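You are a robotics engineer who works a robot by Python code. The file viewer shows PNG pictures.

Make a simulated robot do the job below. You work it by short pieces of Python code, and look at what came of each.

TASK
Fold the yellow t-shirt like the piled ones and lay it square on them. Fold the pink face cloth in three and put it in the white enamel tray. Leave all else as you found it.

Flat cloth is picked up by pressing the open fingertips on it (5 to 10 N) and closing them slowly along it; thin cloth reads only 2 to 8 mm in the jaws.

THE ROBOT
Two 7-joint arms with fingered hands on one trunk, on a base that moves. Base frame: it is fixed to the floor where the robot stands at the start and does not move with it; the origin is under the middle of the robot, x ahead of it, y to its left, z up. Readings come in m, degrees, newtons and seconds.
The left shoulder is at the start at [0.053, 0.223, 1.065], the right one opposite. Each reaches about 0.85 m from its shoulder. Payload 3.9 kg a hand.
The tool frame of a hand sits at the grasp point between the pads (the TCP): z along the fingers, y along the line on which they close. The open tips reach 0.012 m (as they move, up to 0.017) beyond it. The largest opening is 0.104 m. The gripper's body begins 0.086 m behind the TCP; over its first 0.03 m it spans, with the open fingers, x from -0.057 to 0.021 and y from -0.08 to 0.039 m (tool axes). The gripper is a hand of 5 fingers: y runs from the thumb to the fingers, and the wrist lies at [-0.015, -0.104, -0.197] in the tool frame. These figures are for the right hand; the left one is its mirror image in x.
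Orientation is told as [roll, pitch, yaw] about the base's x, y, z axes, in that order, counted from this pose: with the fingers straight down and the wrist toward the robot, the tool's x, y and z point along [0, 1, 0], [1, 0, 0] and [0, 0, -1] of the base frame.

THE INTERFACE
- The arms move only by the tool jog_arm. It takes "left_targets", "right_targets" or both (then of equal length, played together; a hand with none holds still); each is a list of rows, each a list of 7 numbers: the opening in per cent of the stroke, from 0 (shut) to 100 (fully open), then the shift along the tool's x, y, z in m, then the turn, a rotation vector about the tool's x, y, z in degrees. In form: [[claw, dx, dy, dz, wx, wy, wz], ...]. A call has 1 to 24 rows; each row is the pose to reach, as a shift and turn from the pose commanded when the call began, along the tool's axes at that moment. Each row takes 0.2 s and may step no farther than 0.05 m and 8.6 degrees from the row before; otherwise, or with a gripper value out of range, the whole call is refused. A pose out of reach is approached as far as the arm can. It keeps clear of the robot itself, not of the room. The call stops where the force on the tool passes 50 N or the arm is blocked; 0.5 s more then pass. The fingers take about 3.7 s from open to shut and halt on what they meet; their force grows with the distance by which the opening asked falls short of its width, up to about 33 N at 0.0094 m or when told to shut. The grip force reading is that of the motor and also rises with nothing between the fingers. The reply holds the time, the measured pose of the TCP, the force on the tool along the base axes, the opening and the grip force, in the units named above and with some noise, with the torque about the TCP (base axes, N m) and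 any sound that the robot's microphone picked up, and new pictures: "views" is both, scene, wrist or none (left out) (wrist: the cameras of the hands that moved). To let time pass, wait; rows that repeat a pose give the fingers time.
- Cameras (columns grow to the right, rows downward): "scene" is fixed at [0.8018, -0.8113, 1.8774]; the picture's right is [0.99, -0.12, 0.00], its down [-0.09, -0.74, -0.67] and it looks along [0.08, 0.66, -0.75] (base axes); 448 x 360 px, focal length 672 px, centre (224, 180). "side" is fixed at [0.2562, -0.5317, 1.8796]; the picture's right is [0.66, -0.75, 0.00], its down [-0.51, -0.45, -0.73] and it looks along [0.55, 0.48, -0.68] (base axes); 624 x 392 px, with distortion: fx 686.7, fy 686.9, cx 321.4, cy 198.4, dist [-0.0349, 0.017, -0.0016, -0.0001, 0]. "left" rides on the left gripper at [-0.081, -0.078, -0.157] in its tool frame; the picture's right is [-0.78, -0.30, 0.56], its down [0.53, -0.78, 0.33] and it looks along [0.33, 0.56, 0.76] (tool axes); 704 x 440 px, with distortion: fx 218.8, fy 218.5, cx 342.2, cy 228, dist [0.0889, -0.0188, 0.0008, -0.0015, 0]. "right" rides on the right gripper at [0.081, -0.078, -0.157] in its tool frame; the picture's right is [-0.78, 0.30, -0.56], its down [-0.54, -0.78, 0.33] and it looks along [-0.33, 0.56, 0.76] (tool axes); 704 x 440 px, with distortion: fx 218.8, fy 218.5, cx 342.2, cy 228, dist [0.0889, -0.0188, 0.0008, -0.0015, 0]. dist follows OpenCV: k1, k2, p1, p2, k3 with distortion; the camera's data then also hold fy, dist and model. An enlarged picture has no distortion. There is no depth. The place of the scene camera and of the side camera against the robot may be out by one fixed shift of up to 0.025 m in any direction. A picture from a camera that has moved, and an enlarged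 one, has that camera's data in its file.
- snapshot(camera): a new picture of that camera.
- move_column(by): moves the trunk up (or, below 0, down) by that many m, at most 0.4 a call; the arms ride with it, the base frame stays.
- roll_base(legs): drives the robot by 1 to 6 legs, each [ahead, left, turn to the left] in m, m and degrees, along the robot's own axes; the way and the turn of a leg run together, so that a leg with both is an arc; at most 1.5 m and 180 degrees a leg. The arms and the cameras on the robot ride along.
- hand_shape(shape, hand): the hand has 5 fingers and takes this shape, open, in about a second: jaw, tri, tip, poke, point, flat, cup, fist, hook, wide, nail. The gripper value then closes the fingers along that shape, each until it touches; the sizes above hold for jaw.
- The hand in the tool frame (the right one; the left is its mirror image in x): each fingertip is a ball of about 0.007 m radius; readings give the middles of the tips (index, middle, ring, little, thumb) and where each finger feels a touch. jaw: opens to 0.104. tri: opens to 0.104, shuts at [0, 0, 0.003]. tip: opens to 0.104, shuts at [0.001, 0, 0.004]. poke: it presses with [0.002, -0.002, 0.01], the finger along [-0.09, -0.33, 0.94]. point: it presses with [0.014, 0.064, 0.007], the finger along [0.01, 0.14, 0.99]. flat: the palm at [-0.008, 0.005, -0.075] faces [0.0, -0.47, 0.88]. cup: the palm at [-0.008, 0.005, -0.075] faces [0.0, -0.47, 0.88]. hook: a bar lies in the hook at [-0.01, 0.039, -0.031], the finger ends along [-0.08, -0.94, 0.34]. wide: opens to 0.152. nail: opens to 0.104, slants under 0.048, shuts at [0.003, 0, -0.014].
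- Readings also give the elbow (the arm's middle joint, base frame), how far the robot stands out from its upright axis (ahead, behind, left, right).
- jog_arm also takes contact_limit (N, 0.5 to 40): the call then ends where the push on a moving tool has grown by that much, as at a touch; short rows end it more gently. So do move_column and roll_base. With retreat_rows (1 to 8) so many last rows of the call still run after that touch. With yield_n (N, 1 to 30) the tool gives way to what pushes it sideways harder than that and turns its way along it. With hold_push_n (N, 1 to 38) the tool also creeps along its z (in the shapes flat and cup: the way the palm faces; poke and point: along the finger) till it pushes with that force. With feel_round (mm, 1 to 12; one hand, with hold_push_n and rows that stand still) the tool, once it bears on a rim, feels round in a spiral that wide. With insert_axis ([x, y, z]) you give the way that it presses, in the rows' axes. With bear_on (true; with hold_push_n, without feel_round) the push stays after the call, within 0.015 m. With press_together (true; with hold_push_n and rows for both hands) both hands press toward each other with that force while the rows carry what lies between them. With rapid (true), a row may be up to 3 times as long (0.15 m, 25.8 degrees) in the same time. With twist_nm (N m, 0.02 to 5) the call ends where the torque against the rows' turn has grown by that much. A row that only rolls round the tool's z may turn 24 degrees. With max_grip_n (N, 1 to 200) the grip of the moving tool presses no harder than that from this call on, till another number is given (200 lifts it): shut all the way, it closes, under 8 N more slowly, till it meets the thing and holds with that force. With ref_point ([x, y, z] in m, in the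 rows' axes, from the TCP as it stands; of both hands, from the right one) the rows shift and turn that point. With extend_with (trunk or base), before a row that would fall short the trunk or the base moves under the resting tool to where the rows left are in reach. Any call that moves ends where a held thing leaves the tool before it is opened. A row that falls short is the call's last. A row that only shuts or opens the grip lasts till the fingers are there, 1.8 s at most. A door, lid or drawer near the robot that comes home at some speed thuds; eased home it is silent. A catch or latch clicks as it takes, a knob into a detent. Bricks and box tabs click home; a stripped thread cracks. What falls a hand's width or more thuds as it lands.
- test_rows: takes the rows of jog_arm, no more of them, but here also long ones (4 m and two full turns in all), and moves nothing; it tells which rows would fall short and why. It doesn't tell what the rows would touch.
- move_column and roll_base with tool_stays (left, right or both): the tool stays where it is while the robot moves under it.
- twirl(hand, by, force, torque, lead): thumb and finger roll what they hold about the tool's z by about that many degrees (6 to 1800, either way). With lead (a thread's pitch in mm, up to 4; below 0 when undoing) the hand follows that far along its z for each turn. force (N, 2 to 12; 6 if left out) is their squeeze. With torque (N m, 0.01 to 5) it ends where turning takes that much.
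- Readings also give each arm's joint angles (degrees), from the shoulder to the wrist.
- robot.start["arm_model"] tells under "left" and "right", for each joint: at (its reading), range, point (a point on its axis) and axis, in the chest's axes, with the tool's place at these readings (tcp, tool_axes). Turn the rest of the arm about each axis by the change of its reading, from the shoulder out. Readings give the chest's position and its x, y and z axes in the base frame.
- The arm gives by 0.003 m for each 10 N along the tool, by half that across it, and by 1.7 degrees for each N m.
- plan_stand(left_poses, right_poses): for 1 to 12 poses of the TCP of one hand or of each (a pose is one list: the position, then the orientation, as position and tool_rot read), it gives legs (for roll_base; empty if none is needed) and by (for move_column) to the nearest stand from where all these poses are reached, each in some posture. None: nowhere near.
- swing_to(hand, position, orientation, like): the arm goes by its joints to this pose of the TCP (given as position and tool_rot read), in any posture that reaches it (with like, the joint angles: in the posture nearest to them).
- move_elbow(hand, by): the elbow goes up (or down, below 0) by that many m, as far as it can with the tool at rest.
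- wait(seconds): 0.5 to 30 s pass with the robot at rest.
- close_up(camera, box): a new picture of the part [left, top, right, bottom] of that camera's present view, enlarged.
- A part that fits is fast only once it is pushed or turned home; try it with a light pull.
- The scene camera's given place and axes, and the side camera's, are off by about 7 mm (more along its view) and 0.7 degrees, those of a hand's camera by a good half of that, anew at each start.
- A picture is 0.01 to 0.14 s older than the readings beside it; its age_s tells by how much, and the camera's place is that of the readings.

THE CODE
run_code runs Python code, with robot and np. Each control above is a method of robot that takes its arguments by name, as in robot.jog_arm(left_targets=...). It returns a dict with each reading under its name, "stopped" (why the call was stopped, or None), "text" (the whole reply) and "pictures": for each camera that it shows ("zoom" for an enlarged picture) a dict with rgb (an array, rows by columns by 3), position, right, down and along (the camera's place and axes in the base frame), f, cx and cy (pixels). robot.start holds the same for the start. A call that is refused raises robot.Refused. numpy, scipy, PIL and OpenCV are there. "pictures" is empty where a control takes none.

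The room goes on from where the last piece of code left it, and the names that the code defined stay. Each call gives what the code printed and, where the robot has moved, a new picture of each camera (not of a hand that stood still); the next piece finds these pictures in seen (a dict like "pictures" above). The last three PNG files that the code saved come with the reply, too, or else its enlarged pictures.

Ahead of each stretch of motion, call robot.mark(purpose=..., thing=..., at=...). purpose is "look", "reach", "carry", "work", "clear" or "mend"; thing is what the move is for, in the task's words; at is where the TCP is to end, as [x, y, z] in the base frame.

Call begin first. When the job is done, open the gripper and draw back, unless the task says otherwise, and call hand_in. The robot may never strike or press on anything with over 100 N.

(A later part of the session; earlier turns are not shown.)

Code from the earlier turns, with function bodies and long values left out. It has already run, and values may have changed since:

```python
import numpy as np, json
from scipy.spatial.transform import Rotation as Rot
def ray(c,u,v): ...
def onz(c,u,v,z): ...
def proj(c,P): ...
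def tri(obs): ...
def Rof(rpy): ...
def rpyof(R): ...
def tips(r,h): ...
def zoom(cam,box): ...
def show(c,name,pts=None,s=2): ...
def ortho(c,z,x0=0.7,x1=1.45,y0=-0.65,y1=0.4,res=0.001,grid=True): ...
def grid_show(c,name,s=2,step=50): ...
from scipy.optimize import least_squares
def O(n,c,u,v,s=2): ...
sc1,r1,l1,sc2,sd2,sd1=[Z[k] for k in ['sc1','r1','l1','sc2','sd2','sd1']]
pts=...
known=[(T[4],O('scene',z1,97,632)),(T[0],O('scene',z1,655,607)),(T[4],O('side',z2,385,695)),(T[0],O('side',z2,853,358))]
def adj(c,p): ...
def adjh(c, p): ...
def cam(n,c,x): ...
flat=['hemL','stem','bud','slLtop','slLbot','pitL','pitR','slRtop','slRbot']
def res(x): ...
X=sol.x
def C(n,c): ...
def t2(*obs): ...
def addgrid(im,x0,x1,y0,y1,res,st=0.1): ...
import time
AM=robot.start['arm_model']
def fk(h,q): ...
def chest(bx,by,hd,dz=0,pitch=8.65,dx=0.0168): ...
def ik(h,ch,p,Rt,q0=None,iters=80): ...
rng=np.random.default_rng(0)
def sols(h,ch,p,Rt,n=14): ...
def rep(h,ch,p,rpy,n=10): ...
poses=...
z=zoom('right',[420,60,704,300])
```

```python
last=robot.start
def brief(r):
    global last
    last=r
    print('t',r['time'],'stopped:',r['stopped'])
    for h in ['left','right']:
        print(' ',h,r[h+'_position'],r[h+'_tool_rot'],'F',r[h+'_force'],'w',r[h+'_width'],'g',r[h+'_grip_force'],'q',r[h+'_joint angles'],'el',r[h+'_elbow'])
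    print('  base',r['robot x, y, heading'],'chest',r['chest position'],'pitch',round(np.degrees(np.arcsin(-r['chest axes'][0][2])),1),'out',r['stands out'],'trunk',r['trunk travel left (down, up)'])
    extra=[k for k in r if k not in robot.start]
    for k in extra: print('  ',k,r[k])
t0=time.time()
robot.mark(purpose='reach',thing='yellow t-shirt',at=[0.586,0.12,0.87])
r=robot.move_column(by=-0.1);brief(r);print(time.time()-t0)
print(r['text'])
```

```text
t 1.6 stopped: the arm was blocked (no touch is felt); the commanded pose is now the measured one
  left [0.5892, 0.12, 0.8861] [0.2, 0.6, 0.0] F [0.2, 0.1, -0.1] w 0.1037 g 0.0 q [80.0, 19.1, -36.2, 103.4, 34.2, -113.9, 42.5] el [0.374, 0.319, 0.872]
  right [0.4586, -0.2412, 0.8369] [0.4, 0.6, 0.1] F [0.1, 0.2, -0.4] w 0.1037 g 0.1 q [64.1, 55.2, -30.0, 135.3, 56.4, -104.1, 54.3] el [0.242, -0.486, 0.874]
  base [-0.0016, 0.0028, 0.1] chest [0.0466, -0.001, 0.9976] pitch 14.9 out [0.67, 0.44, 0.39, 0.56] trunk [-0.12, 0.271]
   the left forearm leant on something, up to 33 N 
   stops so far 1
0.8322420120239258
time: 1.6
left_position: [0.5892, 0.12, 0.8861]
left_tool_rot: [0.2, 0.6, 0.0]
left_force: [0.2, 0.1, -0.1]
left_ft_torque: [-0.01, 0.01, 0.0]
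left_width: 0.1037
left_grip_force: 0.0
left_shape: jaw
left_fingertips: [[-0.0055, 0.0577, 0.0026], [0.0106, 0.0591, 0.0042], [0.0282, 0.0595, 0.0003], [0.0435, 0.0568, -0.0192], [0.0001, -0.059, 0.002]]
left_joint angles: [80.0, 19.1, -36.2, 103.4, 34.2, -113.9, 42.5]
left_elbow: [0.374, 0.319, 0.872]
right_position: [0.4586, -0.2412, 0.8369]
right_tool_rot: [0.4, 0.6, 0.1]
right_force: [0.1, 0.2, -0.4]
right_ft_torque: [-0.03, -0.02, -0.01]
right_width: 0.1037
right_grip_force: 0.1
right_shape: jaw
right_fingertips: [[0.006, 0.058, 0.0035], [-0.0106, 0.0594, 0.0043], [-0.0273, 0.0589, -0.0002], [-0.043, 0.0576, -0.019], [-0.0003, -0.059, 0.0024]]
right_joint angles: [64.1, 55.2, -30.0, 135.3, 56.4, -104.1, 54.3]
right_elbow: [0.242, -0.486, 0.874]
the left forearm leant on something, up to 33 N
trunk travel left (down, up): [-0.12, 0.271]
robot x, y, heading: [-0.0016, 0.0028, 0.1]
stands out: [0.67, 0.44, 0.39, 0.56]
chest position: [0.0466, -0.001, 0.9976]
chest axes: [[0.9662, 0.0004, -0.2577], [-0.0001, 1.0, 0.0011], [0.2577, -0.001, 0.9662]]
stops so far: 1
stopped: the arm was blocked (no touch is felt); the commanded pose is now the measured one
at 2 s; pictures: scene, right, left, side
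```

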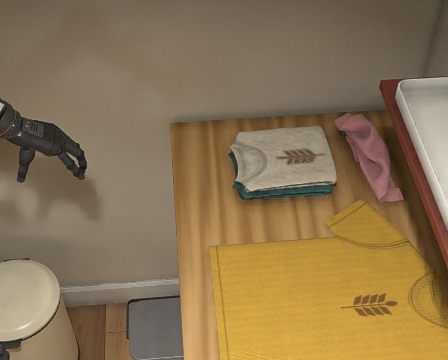

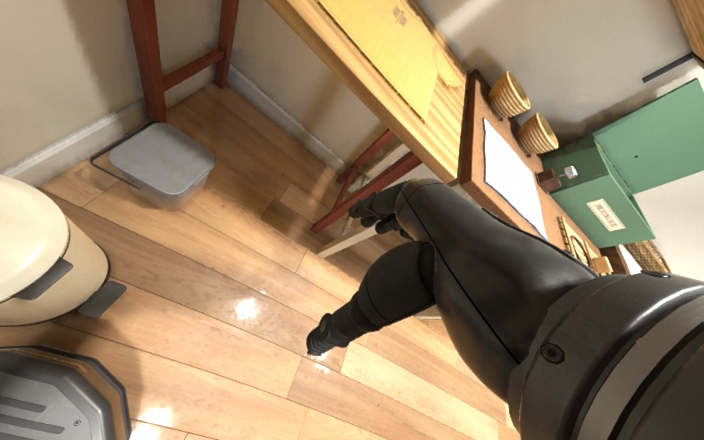

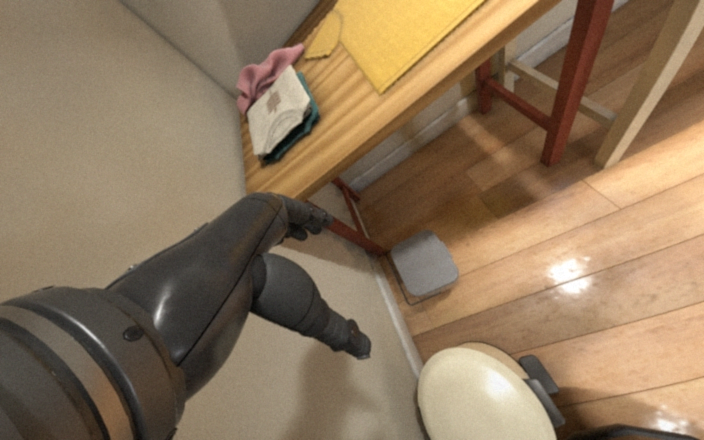

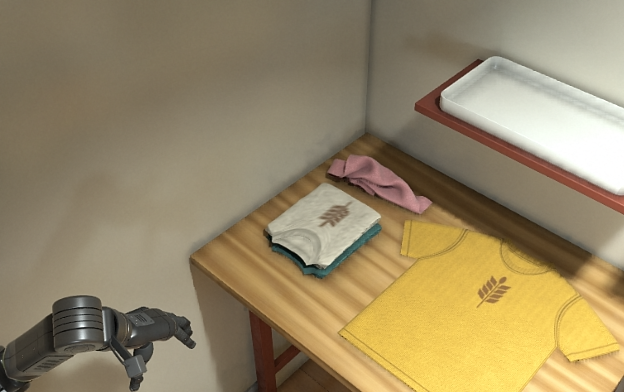

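```python
def chz(bx,by,hd,dz): # approximate bow model
    return chest(bx,by,hd,dz,8.65-dz*86.5,0.0168-dz*0.43)
for st in [(0.55,-0.40,20,-0.072),(0.55,-0.45,30,-0.072),(0.54,-0.52,35,-0.072),(0.52,-0.5,40,-0.072)]:
    print(st);ch=chz(*st)
    for yaw in [40,55,70]:
        print('  ',yaw,'L',rep('left',ch,[0.908,-0.262,0.795],[0,0,yaw],14),' R',rep('right',ch,[1.275,-0.272,0.795],[0,0,yaw+20]))
for yaw in [45,60,75,90]:
    print(yaw,robot.plan_stand(left_poses=[[0.908,-0.262,0.795,0,0,yaw],[0.908,-0.262,0.86,0,0,yaw]],right_poses=[[1.275,-0.272,0.795,0,0,80],[1.275,-0.272,0.85,0,0,80]])['text'])
```

```text
(0.55, -0.4, 20, -0.072)
   40 L m 10 q[ 118    9  -99  129   72 -105  138] el[ 0.84 -0.02  1.06]  R m 48 q[100  26 -79  58  88 -59 -10] el[ 1.03 -0.59  0.97]
   55 L m  3 q[ 116    5  -97  123   78 -112  150] el[ 0.85 -0.04  1.05]  R m 44 q[ 96  21 -67  48  91 -68 -34] el[ 1.03 -0.57  0.95]
   70 L m  1 q[ 116    2  -98  117   86 -114  163] el[ 0.86 -0.06  1.05]  R m 28 q[ 93   9 -32  30  66 -85 -60] el[ 1.02 -0.51  0.94]
(0.55, -0.45, 30, -0.072)
   40 L m  3 q[ 105   10  -89  126   59 -111  119] el[ 0.77 -0.02  0.99]  R m 53 q[ 95  35 -71  65  79 -62  -2] el[ 1.06 -0.61  0.95]
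   55 L m  7 q[ 116    5  -97  120   72 -107  138] el[ 0.79 -0.05  1.05]  R m 54 q[101  34 -81  57  99 -60 -26] el[ 1.06 -0.6   0.97]
   70 L m  1 q[ 114    1  -96  115   78 -113  150] el[ 0.8  -0.06  1.04]  R m 41 q[ 96  28 -65  44  97 -73 -49] el[ 1.06 -0.57  0.95]
(0.54, -0.52, 35, -0.072)
   40 L m  7 q[  98   17  -83  122   51 -108  102] el[ 0.7  -0.04  0.95]  R m 48 q[ 91  29 -59  56  69 -66  -4] el[ 1.06 -0.61  0.93]
   55 L m  8 q[ 110   12  -94  118   62 -107  122] el[ 0.72 -0.06  1.01]  R m 44 q[102  29 -81  47  99 -60 -27] el[ 1.06 -0.6   0.98]
   70 L m  6 q[ 114    7  -98  113   72 -108  137] el[ 0.73 -0.08  1.04]  R m 28 q[ 92  16 -30  30  63 -81 -53] el[ 1.04 -0.54  0.94]
(0.52, -0.5, 40, -0.072)
   40 L m 14 q[ 105    7  -90  113   55 -100  103] el[ 0.68 -0.05  0.99]  R m 56 q[ 99  43 -77  60  84 -59  -4] el[ 1.05 -0.61  0.97]
   55 L m 14 q[ 114    2  -97  109   65 -100  121] el[ 0.7  -0.07  1.04]  R m 48 q[100  40 -79  51  99 -61 -28] el[ 1.05 -0.6   0.97]
   70 L m 17 q[ 127   -6 -108  103   81  -93  136] el[ 0.71 -0.12  1.1 ]  R m 34 q[ 98  33 -67  36  99 -73 -52] el[ 1.05 -0.56  0.96]
45 legs: [[0.6, -0.3, 0.0], [0.0, 0.0, 15.0]]
by: 0.0
60 legs: [[0.6, -0.3, 0.0], [0.0, 0.0, 15.0]]
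by: 0.0
75 legs: [[0.6, -0.3, 0.0], [0.0, 0.0, 15.0]]
by: 0.0
90 legs: [[0.6, -0.3, 0.0], [0.0, 0.0, 15.0]]
by: 0.0
at 2 s; pictures: scene, side
```

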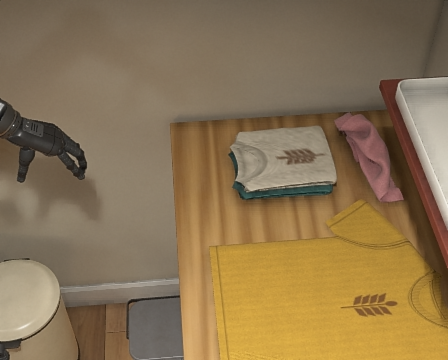

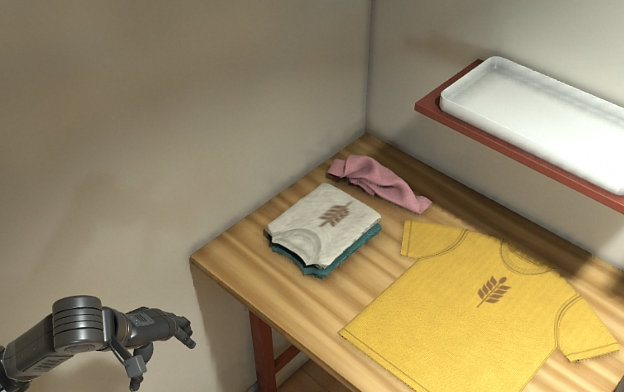

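```python
from scipy.spatial.transform import Slerp
def pose(h,r=None):
    r=r or last
    return np.array(r[h+'_position']),Rof(r[h+'_tool_rot'])
def row(p0,R0_,p,R,g):
    return [float(np.clip(g,0,100))]+[float(a) for a in R0_.T@(np.array(p)-p0)]+[float(a) for a in Rot.from_matrix(R0_.T@R).as_rotvec(degrees=True)]
def virt(st,p,R):
    bx,by,hd=last['robot x, y, heading']
    Rz=Rot.from_euler('z',hd-st[2],degrees=True).as_matrix()
    return Rz@(np.array(p)-[st[0],st[1],0])+[bx,by,0],Rz@R
def test(h,wps,st=None,pr=True):
    p0,Rr_=pose(h);rows=[]
    for p,rpy in wps:
        R=Rof(rpy) if np.size(rpy)==3 else rpy
        if st is not None: p,R=virt(st,p,R)
        rows.append(row(p0,Rr_,p,R,50))
    r=robot.test_rows(**{h+'_targets':rows})
    if pr: print(h,st,r['text'].replace('\n',' | '))
    return r
for st in [(0.55,-0.40,20),(0.55,-0.47,35),(0.50,-0.47,40),(0.50,-0.5,50)]:
    for yaw in [50,70]:
        print(yaw,end=' ');test('left',[([0.908,-0.262,0.86],[0,0,yaw]),([0.908,-0.262,0.793],[0,0,yaw])],st)
    test('right',[([1.275,-0.272,0.84],[0,0,80]),([1.275,-0.272,0.793],[0,0,80])],st)
```

```text
50 left (0.55, -0.4, 20) every row is in reach | left fingertips at the last pose, as now bent (base frame): [[0.434, 0.035, 0.79], [0.426, 0.051, 0.789], [0.419, 0.066, 0.793], [0.409, 0.077, 0.812], [0.33, -0.018, 0.791]]
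70 left (0.55, -0.4, 20) every row is in reach | left fingertips at the last pose, as now bent (base frame): [[0.423, 0.052, 0.79], [0.41, 0.064, 0.789], [0.398, 0.075, 0.793], [0.384, 0.083, 0.812], [0.343, -0.034, 0.791]]
right (0.55, -0.4, 20) every row is in reach | right fingertips at the last pose, as now bent (base frame): [[0.746, -0.069, 0.791], [0.761, -0.077, 0.79], [0.776, -0.085, 0.794], [0.788, -0.095, 0.813], [0.693, -0.174, 0.792]]
50 left (0.55, -0.47, 35) every row is in reach | left fingertips at the last pose, as now bent (base frame): [[0.467, -0.021, 0.79], [0.464, -0.005, 0.789], [0.46, 0.012, 0.793], [0.454, 0.026, 0.812], [0.353, -0.046, 0.791]]
70 left (0.55, -0.47, 35) every row is in reach | left fingertips at the last pose, as now bent (base frame): [[0.461, -0.002, 0.79], [0.452, 0.012, 0.789], [0.443, 0.027, 0.793], [0.432, 0.037, 0.812], [0.362, -0.065, 0.791]]
right (0.55, -0.47, 35) every row is in reach | right fingertips at the last pose, as now bent (base frame): [[0.742, -0.203, 0.791], [0.754, -0.214, 0.79], [0.766, -0.226, 0.794], [0.776, -0.238, 0.813], [0.663, -0.29, 0.792]]
50 left (0.5, -0.47, 40) every row is in reach | left fingertips at the last pose, as now bent (base frame): [[0.502, -0.094, 0.79], [0.5, -0.078, 0.789], [0.498, -0.061, 0.793], [0.492, -0.046, 0.812], [0.385, -0.109, 0.791]]
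70 left (0.5, -0.47, 40) every row is in reach | left fingertips at the last pose, as now bent (base frame): [[0.497, -0.075, 0.79], [0.489, -0.06, 0.789], [0.481, -0.044, 0.793], [0.471, -0.033, 0.812], [0.393, -0.128, 0.791]]
right (0.5, -0.47, 40) every row is in reach | right fingertips at the last pose, as now bent (base frame): [[0.759, -0.299, 0.791], [0.771, -0.312, 0.79], [0.782, -0.325, 0.794], [0.79, -0.338, 0.813], [0.674, -0.379, 0.792]]
50 left (0.5, -0.5, 50) every row is in reach | left fingertips at the last pose, as now bent (base frame): [[0.5, -0.161, 0.79], [0.501, -0.144, 0.789], [0.502, -0.127, 0.793], [0.499, -0.112, 0.812], [0.383, -0.155, 0.791]]
70 left (0.5, -0.5, 50) every row is in reach | left fingertips at the last pose, as now bent (base frame): [[0.498, -0.141, 0.79], [0.494, -0.125, 0.789], [0.489, -0.108, 0.793], [0.481, -0.095, 0.812], [0.387, -0.176, 0.791]]
right (0.5, -0.5, 50) every row is in reach | right fingertips at the last pose, as now bent (base frame): [[0.718, -0.408, 0.791], [0.727, -0.422, 0.79], [0.736, -0.437, 0.794], [0.742, -0.451, 0.813], [0.62, -0.472, 0.792]]
at 2 s; pictures: scene, side
```

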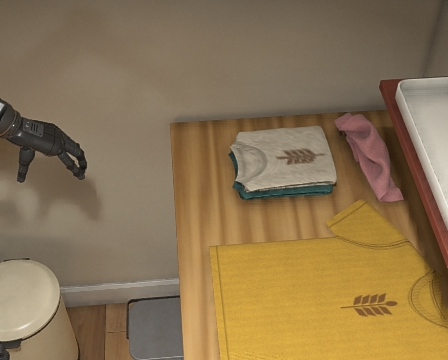

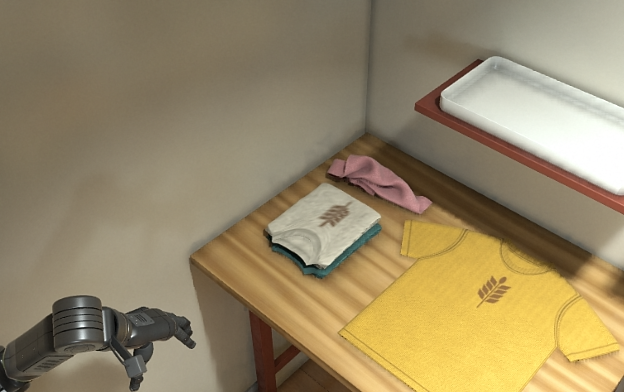

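```python
def short(r): 
    return r['text'].split('\n')[0][:230]
for st in [(0.46,-0.33,15),(0.48,-0.38,20),(0.46,-0.40,28),(0.44,-0.42,35)]:
    Lp=[([0.908,-0.262,0.793],[0,0,65]),([0.89,-0.15,0.88],[0,0,40]),([0.87,-0.02,1.0],[0,-10,0]),([0.87,0,1.11],[0,-20,-20]),([1.03,0,1.0],[0,-10,-20]),([1.19,0,0.81],[0,0,-20])]
    Rp=[([1.275,-0.272,0.793],[0,0,75]),([1.17,-0.36,0.84],[0,0,50]),([1.0,-0.37,1.0],[0,-10,25]),([0.87,-0.37,1.11],[0,-20,10]),([1.03,-0.37,1.0],[0,-10,0]),([1.19,-0.37,0.81],[0,0,0])]
    print(st,'L',short(test('left',Lp,st,False)))
    print(st,'R',short(test('right',Rp,st,False)))
```

```text
(0.46, -0.33, 15) L every row is in reach
(0.46, -0.33, 15) R right hand would fall short: row 1 (row 1: the arm is stretched; short by 0.038 m and 6.0 degrees; another posture of the arm reaches the last pose; with extend_with the robot looks for a place from which the rows are in reach)
(0.48, -0.38, 20) L left hand would fall short: row 6 (row 6: the arm is stretched; short by 0.013 m and 0.0 degrees; the last pose is in reach with the trunk moved by -0.05 m; with extend_with the robot looks for a place from which the rows are in r
(0.48, -0.38, 20) R right hand would fall short: row 1, 4 (row 1: the arm is stretched; short by 0.017 m and 3.0 degrees; another posture of the arm reaches the last pose; with extend_with the robot looks for a place from which the rows are in reach)
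(0.46, -0.4, 28) L left hand would fall short: row 6 (row 6: the arm is stretched; short by 0.1 m and 4.0 degrees; no clear posture reaches the last pose from here; it does with the base 0.2 m ahead and 0.0 to the left; with extend_with the robot lo
(0.46, -0.4, 28) R right hand would fall short: row 1, 4 (row 1: the arm is stretched; short by 0.013 m and 2.0 degrees; another posture of the arm reaches the last pose; with extend_with the robot looks for a place from which the rows are in reach)
(0.44, -0.42, 35) L left hand would fall short: row 6 (row 6: the arm is stretched; short by 0.197 m and 8.0 degrees; no clear posture reaches the last pose from here; it does with the base 0.2 m ahead and 0.0 to the left; with extend_with the robot 
(0.44, -0.42, 35) R right hand would fall short: row 1 (row 1: the arm is stretched; short by 0.015 m and 2.0 degrees; another posture of the arm reaches the last pose; with extend_with the robot looks for a place from which the rows are in reach)
at 2 s; pictures: scene, side
```

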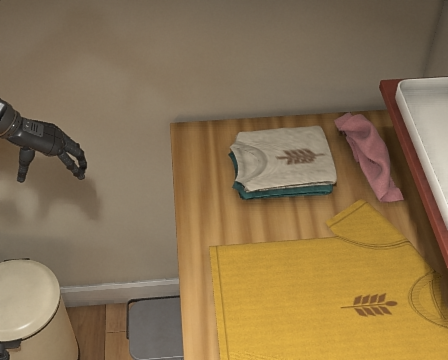

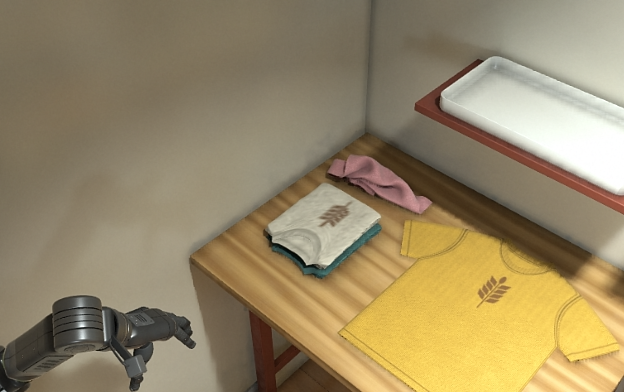

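```python
prevR=C('right',seen['right'])
robot.mark(purpose='reach',thing='yellow t-shirt',at=[0.70,-0.22,0.886])
t0=time.time()
r=robot.roll_base(legs=[[0.10,-0.34,0]]);brief(r);print(time.time()-t0)
```

```text
t 4.3 stopped: None
  left [0.6858, -0.2227, 0.8855] [0.2, 0.6, -0.1] F [-0.2, 0.4, 0.3] w 0.1037 g 0.1 q [80.0, 19.0, -36.3, 103.4, 34.1, -113.9, 42.5] el [0.471, -0.023, 0.871]
  right [0.5549, -0.5833, 0.8362] [0.4, 0.7, 0.0] F [-0.1, 0.1, -0.1] w 0.1037 g 0.0 q [64.0, 55.3, -30.0, 135.3, 56.3, -104.0, 54.3] el [0.337, -0.828, 0.874]
  base [0.0969, -0.3416, -0.2] chest [0.1432, -0.3428, 0.9976] pitch 14.9 out [0.67, 0.44, 0.39, 0.56] trunk [-0.121, 0.27]
   stops so far 1
1.468688726425171
at 4 s; pictures: scene, right, left, side
```

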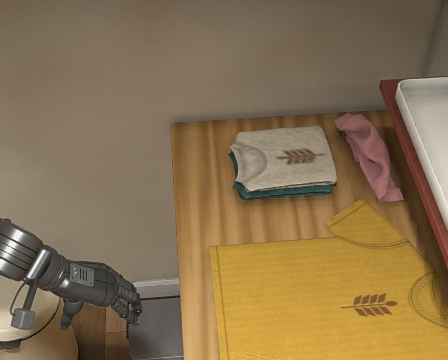

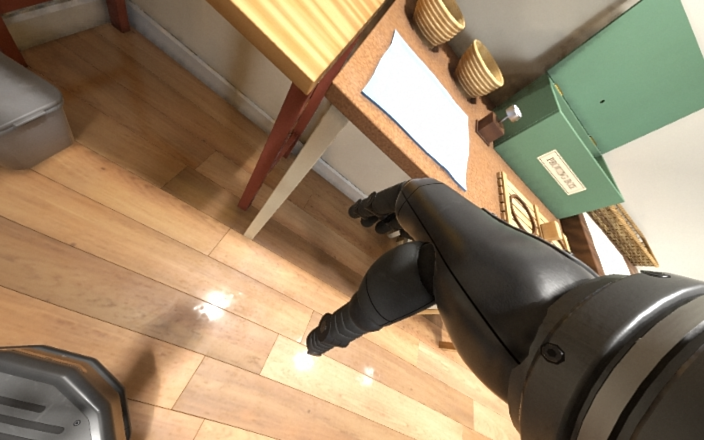

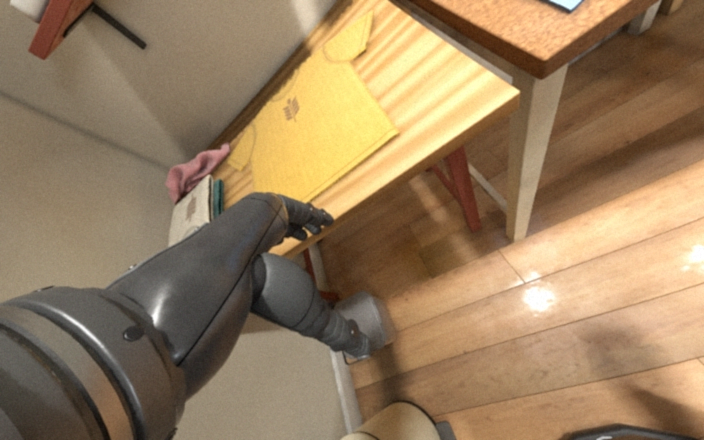

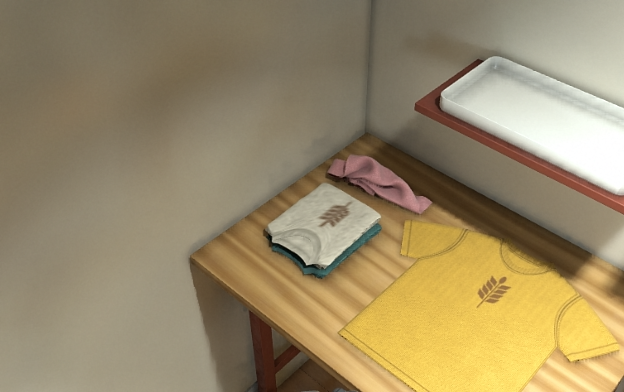

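```python
L2=seen['left'];R2=seen['right'];SC2=seen['scene']
l2=zoom('left',[210,0,430,210]);show(l2,'a.png')
l3=zoom('left',[0,0,200,125]);show(l3,'b.png')
T2=tips(last,'left');z3=zoom('scene',[50,270,160,350]);show(C('scene',z3),'c.png',T2)
print('table FR',tri([(C('left',L2),520,93),(C('right',R2),313,84)]))
print('next table FL',tri([(C('left',L2),545,66),(C('right',R2),332,83)]))
print('cloth corner',tri([(C('left',L2),572,11),(C('right',R2),362,92)]))
print('cloth far corner',tri([(prevR,484,118),(C('right',R2),396,31)]))
print('pot1 rim',tri([(prevR,517,83),(C('right',R2),450,3)]))
print('pot2 rim',tri([(prevR,544,131),(C('right',R2),489,63)]))
print('box top corner',tri([(prevR,598,168),(C('right',R2),568,113)]))
```

```text
table FR (array([ 0.8184, -0.4645,  0.7739]), [0.0006, 0.0006])
next table FL (array([ 0.8146, -0.485 ,  0.7952]), [0.0034, 0.0034])
cloth corner (array([ 0.8439, -0.5283,  0.8032]), [0.0018, 0.0018])
cloth far corner (array([ 1.1232, -0.5307,  0.8033]), [0.0001, 0.0001])
pot1 rim (array([ 1.3587, -0.6105,  0.8605]), [0.0025, 0.0025])
pot2 rim (array([ 1.2792, -0.7771,  0.862 ]), [0.0034, 0.0034])
box top corner (array([ 1.3204, -1.0655,  0.9136]), [0.0117, 0.0117])
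at 4 s; pictures: a.png, b.png, c.png
```

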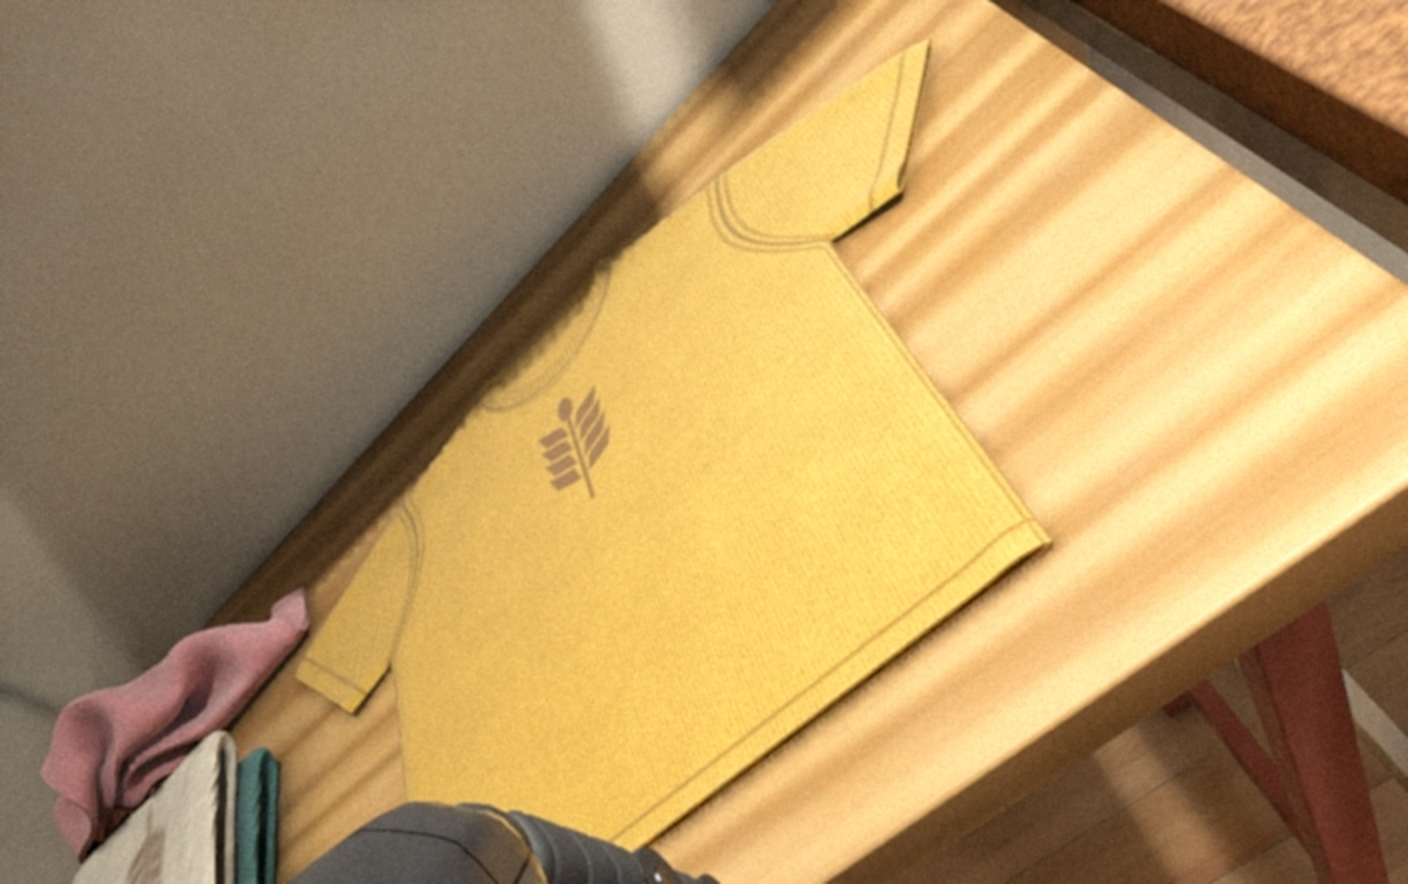

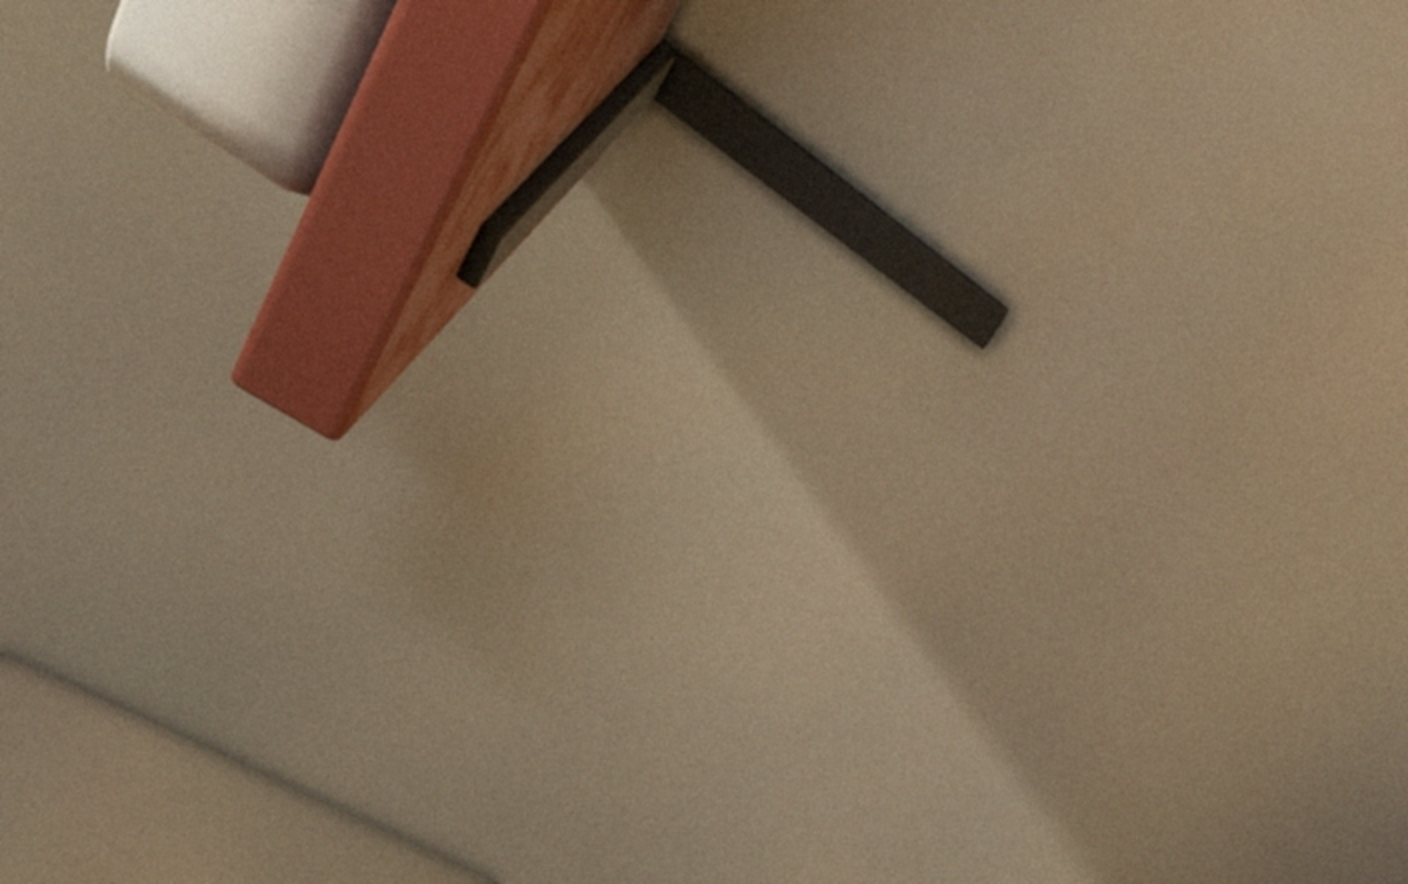

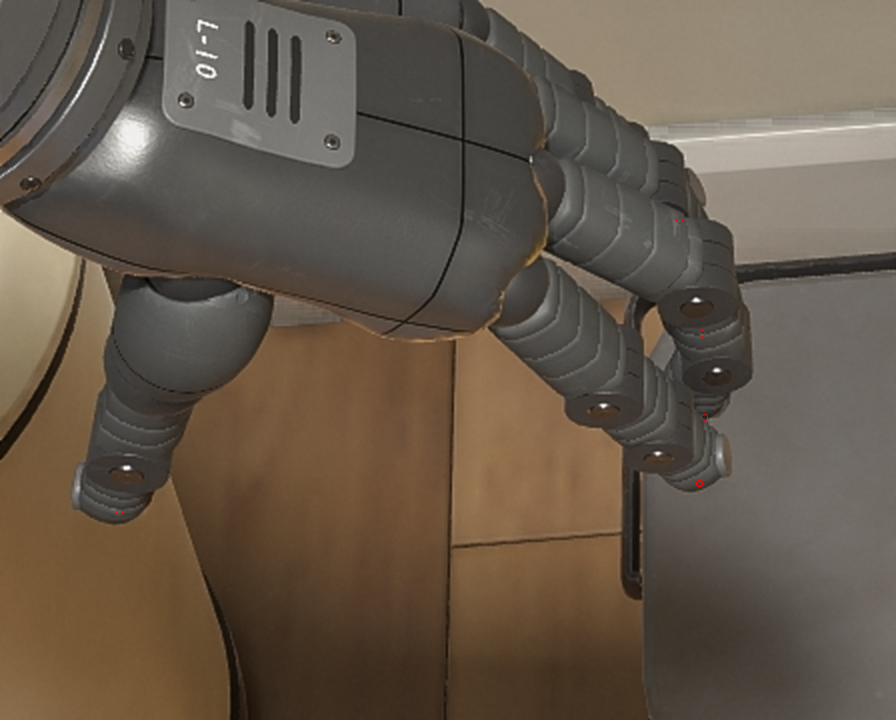

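```python
pts['stem'].append(O('left',l2,594,497));pts['bud'].append(O('left',l2,566,409))
pts['slLtop'].append(O('left',l2,295,676));pts['slLbot'].append(O('left',l2,355,712))
pts['pitR'].append(O('left',l2,833,240));pts['slRtop'].append(O('left',l2,930,40));pts['slRbot'].append(O('left',l2,902,190))
pts['hemR']=[O('left',l2,1051,543),O('right',r1,918,800)];flat.append('hemR')
pts['shelfFL'].append(O('left',l3,232,379));pts['shelfFLb'].append(O('left',l3,337,440))
pts['pinkC'].append(O('left',l2,303,589))
known+= [(T2[4],O('scene',z3,115,492)),(T2[0],O('scene',z3,697,463))]
keys=list(pts)
P0=np.array([tri([(o[1],o[2],o[3]) for o in pts[k]])[0] for k in keys])
sol=least_squares(res,np.r_[X[:28],P0.ravel()]);X=sol.x;ZT=X[27]
print(sol.cost,X[24:28].round(4))
PT=dict(zip(keys,X[28:].reshape(-1,3)))
for k in keys: print(k,PT[k].round(4))

cmd={}  # last commanded grip
cmd['left']=100;cmd['right']=100
def interp(h,wps,n):
    """wps: list of (p,R or rpy,grip) after the present pose, n: rows per segment -> smooth list"""
    from scipy.interpolate import PchipInterpolator
    from scipy.spatial.transform import RotationSpline
    p0,Rr_=pose(h)
    ts=np.r_[0,np.cumsum(n)]
    Ps=np.array([p0]+[np.array(w[0],float) for w in wps])
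    Rs=Rot.from_matrix([Rr_]+[Rof(w[1]) if np.size(w[1])==3 else w[1] for w in wps])
    gs=[cmd[h]]+[w[2] for w in wps]
    tt=np.arange(1,ts[-1]+1)
    P=PchipInterpolator(ts,Ps)(tt);Rm=Slerp(ts,Rs)(tt).as_matrix();g=np.interp(tt,ts,gs)
    return list(zip(P,Rm,g))
def rows_of(h,path):
    p0,Rr_=pose(h);return [row(p0,Rr_,p,R,g) for p,R,g in path]
def steps(h,path):
    p0,Rr_=pose(h);mp=mr=0
    for p,R,g in path:
        mp=max(mp,np.linalg.norm(p-p0));mr=max(mr,np.degrees(Rot.from_matrix(Rr_.T@R).magnitude()));p0,Rr_=p,R
    return round(mp,4),round(mr,2)
def go(n,left=None,right=None,dry=False,force=False,**kw):
    paths={h:interp(h,w,n) for h,w in [('left',left),('right',right)] if w}
    return run(paths,dry,force,**kw)
def run(paths,dry=False,force=False,**kw):
    a={h+'_targets':rows_of(h,p) for h,p in paths.items()}
    if dry or not force:
        t=robot.test_rows(**a)['text']
        if dry or 'fall short' in t:
            print('steps',{h:steps(h,p) for h,p in paths.items()});print('\n'.join(l for l in t.split('\n') if 'fingertips at' not in l))
            return None
    r=robot.jog_arm(**a,**kw)
    for h,p in paths.items(): cmd[h]=p[-1][2]
    brief(r);return r
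ST=(0.51,-0.36,22)
pL,RL=virt(ST,[0.91,-0.22,0.90],Rof([0,0,45]));pR,RR=virt(ST,[1.12,-0.40,0.90],Rof([0,0,55]))
print(pL,pR)
go([8],left=[(pL,RL,70)],right=[(pR,RR,70)],dry=True)
```

```text
25.561697895087427 [0.0164 0.0032 0.0063 0.7785]
hemL [ 0.8913 -0.0116  0.7825]
stem [ 1.1222 -0.1832  0.7839]
bud [ 1.2202 -0.1854  0.7837]
slLtop [1.2259 0.0718 0.786 ]
slLbot [1.1385 0.02   0.784 ]
pitL [ 1.1508 -0.0166  0.7821]
pitR [ 1.1444 -0.3516  0.7824]
slRtop [ 1.217  -0.4444  0.7833]
slRbot [ 1.1289 -0.3872  0.7838]
tabFL [0.8361 0.3607 0.7781]
shelfFL [1.2079 0.067  1.1197]
shelfFLb [1.2082 0.0674 1.1028]
pinkC [1.3181 0.0604 0.7849]
tabBL [1.4334 0.3494 0.7767]
hemR [ 0.8812 -0.3412  0.7842]
[ 0.52014594 -0.36311443  0.9       ] [ 0.64656743 -0.6091177   0.9       ]
steps {'left': (np.float64(0.0272), np.float64(2.86)), 'right': (np.float64(0.0143), np.float64(4.1))}
every row is in reach
at 4 s; pictures: scene, side
```

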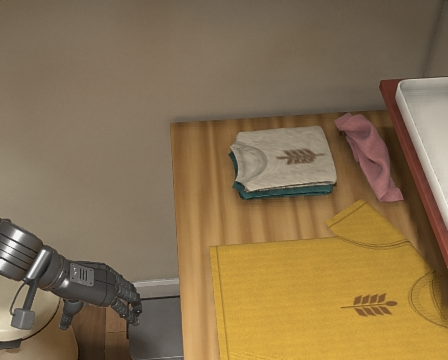

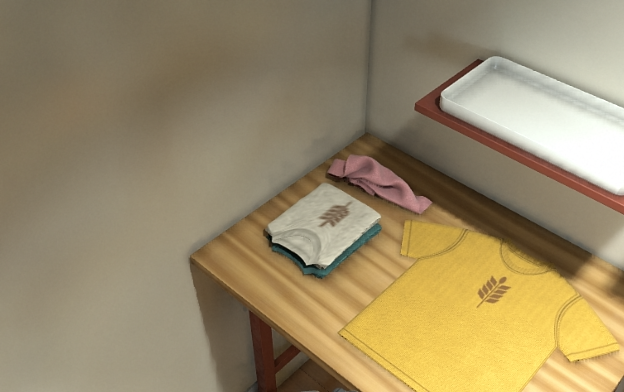

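```python
robot.mark(purpose='reach',thing='yellow t-shirt',at=[float(a) for a in pR])
r=go([8],left=[(pL,RL,45)],right=[(pR,RR,45)])
print(r['left_fingertips'],r['right_fingertips'])
```

```text
t 7.0 stopped: None
  left [0.5195, -0.3623, 0.9014] [0.2, -0.1, 22.9] F [0.2, 0.3, 0.2] w 0.0462 g 0.0 q [121.2, 7.5, -82.4, 114.6, 78.8, -115.2, 124.0] el [0.492, -0.096, 1.084]
  right [0.6453, -0.6082, 0.9012] [0.0, -0.3, 32.8] F [-0.3, 0.2, -0.3] w 0.0449 g 0.1 q [76.4, 50.4, -27.8, 105.3, 74.7, -94.7, 6.1] el [0.377, -0.811, 0.901]
  base [0.0969, -0.3416, -0.1] chest [0.1429, -0.3432, 0.9979] pitch 14.9 out [0.62, 0.44, 0.31, 0.55] trunk [-0.121, 0.27]
   left joints allow a turn about the tool's z of [270.0, -90.0]
   right joints allow a turn about the tool's z of [180.0, -150.0]
   stops so far 1
[[-0.0055, 0.0294, 0.004], [0.0104, 0.0303, 0.0043], [0.0269, 0.0305, -0.0003], [0.043, 0.0338, -0.0123], [-0.0002, -0.0305, 0.0028]] [[0.0057, 0.0302, 0.0042], [-0.0109, 0.0297, 0.0039], [-0.0272, 0.0306, 0.0], [-0.0432, 0.0325, -0.012], [-0.0003, -0.031, 0.0029]]
at 7 s; pictures: scene, right, left, side
```

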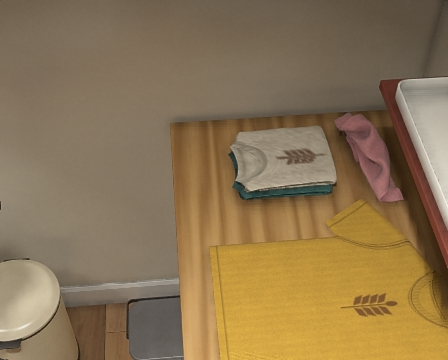

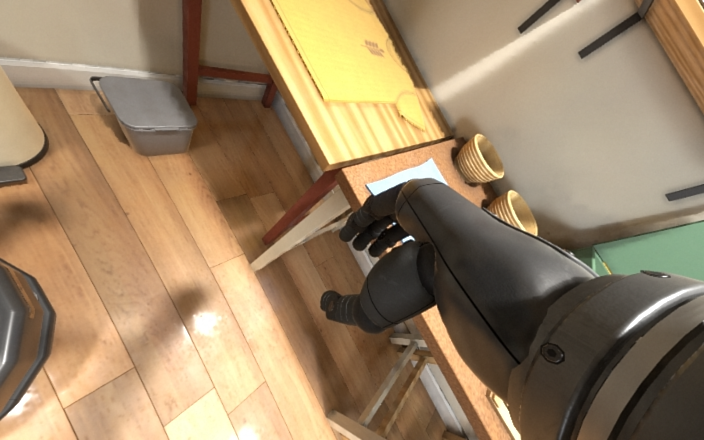

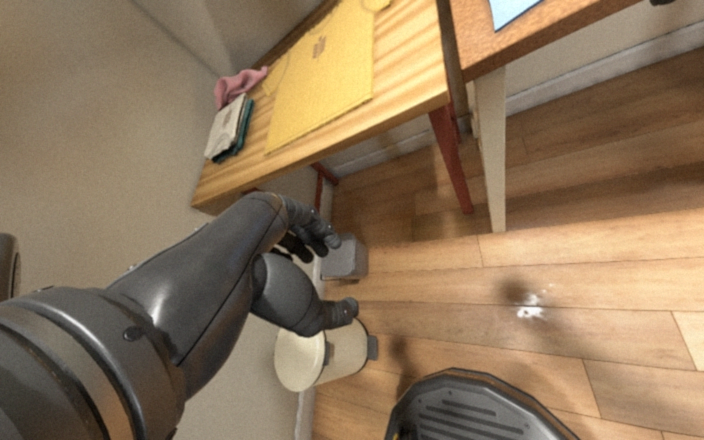

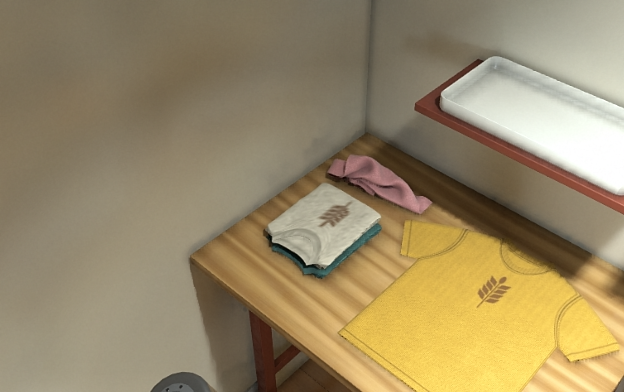

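```python
def leg_to(x,y,hd):
    bx,by,h0=last['robot x, y, heading'];th=np.radians(hd-h0)
    d=Rot.from_euler('z',-h0,degrees=True).apply([x-bx,y-by,0])[:2]
    if abs(th)>1e-3:
        V=np.array([[np.sin(th),-(1-np.cos(th))],[1-np.cos(th),np.sin(th)]])/th
        d=np.linalg.solve(V,d)
    return [float(d[0]),float(d[1]),float(hd-h0)]
robot.mark(purpose='reach',thing='yellow t-shirt',at=[1.12,-0.40,0.90])
r=robot.move_elbow(hand='right',by=0.09);brief(r)
lg=leg_to(*ST);print(lg)
r=robot.roll_base(legs=[lg]);brief(r)
```

```text
t 8.3 stopped: None
  left [0.5194, -0.3624, 0.9013] [0.2, -0.1, 22.8] F [0.0, 0.4, 0.4] w 0.0462 g 0.0 q [121.2, 7.5, -82.4, 114.5, 78.8, -115.1, 124.0] el [0.492, -0.096, 1.084]
  right [0.6452, -0.6083, 0.9016] [-0.1, -0.1, 32.8] F [-0.1, 0.6, 0.0] w 0.0451 g 0.1 q [102.7, 63.6, -66.6, 105.2, 88.9, -74.4, 9.0] el [0.341, -0.85, 0.991]
  base [0.0969, -0.3416, -0.1] chest [0.1426, -0.3432, 0.998] pitch 14.9 out [0.62, 0.44, 0.31, 0.58] trunk [-0.121, 0.27]
   stops so far 1
[0.4045871114046108, -0.09713532063399911, 22.1]
t 11.5 stopped: None
  left [0.9075, -0.2157, 0.9009] [0.2, -0.1, 45.5] F [0.1, 0.2, 0.1] w 0.0462 g 0.1 q [121.2, 7.5, -82.4, 114.5, 78.8, -115.1, 123.9] el [0.779, 0.02, 1.084]
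  right [1.1183, -0.3945, 0.9008] [0.0, -0.1, 55.4] F [-0.1, 0.2, 0.0] w 0.0451 g 0.1 q [102.5, 63.6, -66.4, 105.1, 88.9, -74.4, 9.0] el [0.929, -0.735, 0.99]
  base [0.5054, -0.359, 22.4] chest [0.5522, -0.3428, 0.9979] pitch 14.9 out [0.62, 0.44, 0.31, 0.58] trunk [-0.122, 0.27]
   stops so far 1
at 11 s; pictures: scene, right, left, side
```

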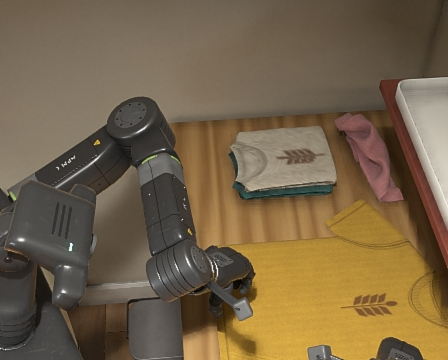

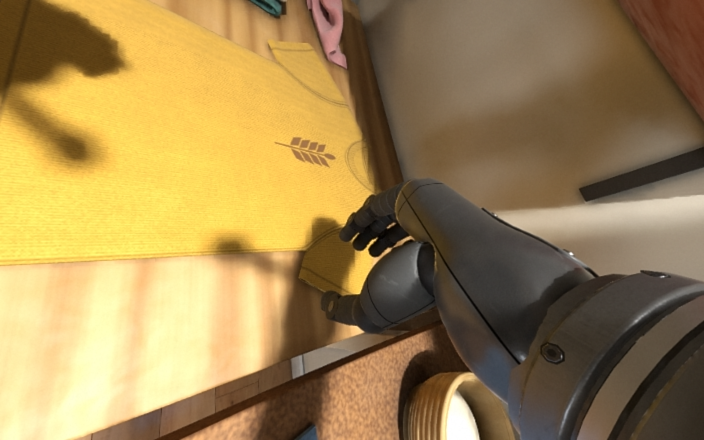

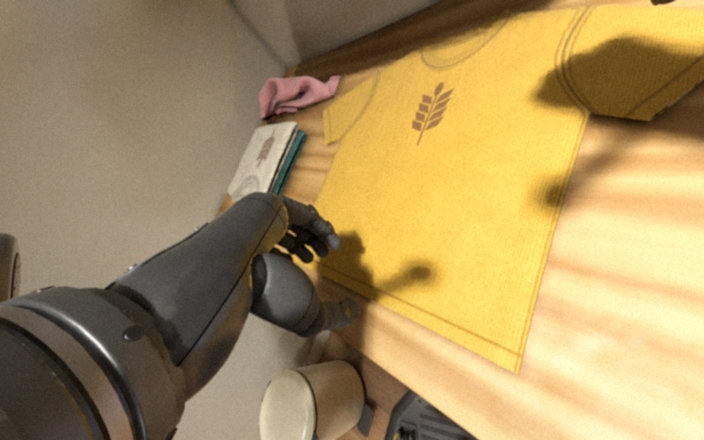

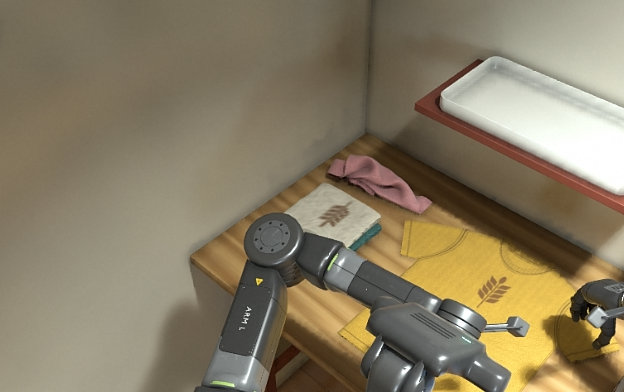

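```python
l4=zoom('left',[300,0,704,252]);show(l4,'a.png')
l5=zoom('left',[400,250,640,400]);show(l5,'b.png')
r4=zoom('right',[200,20,420,300]);show(r4,'c.png')
```

```text
at 11 s; pictures: a.png, b.png, c.png
```

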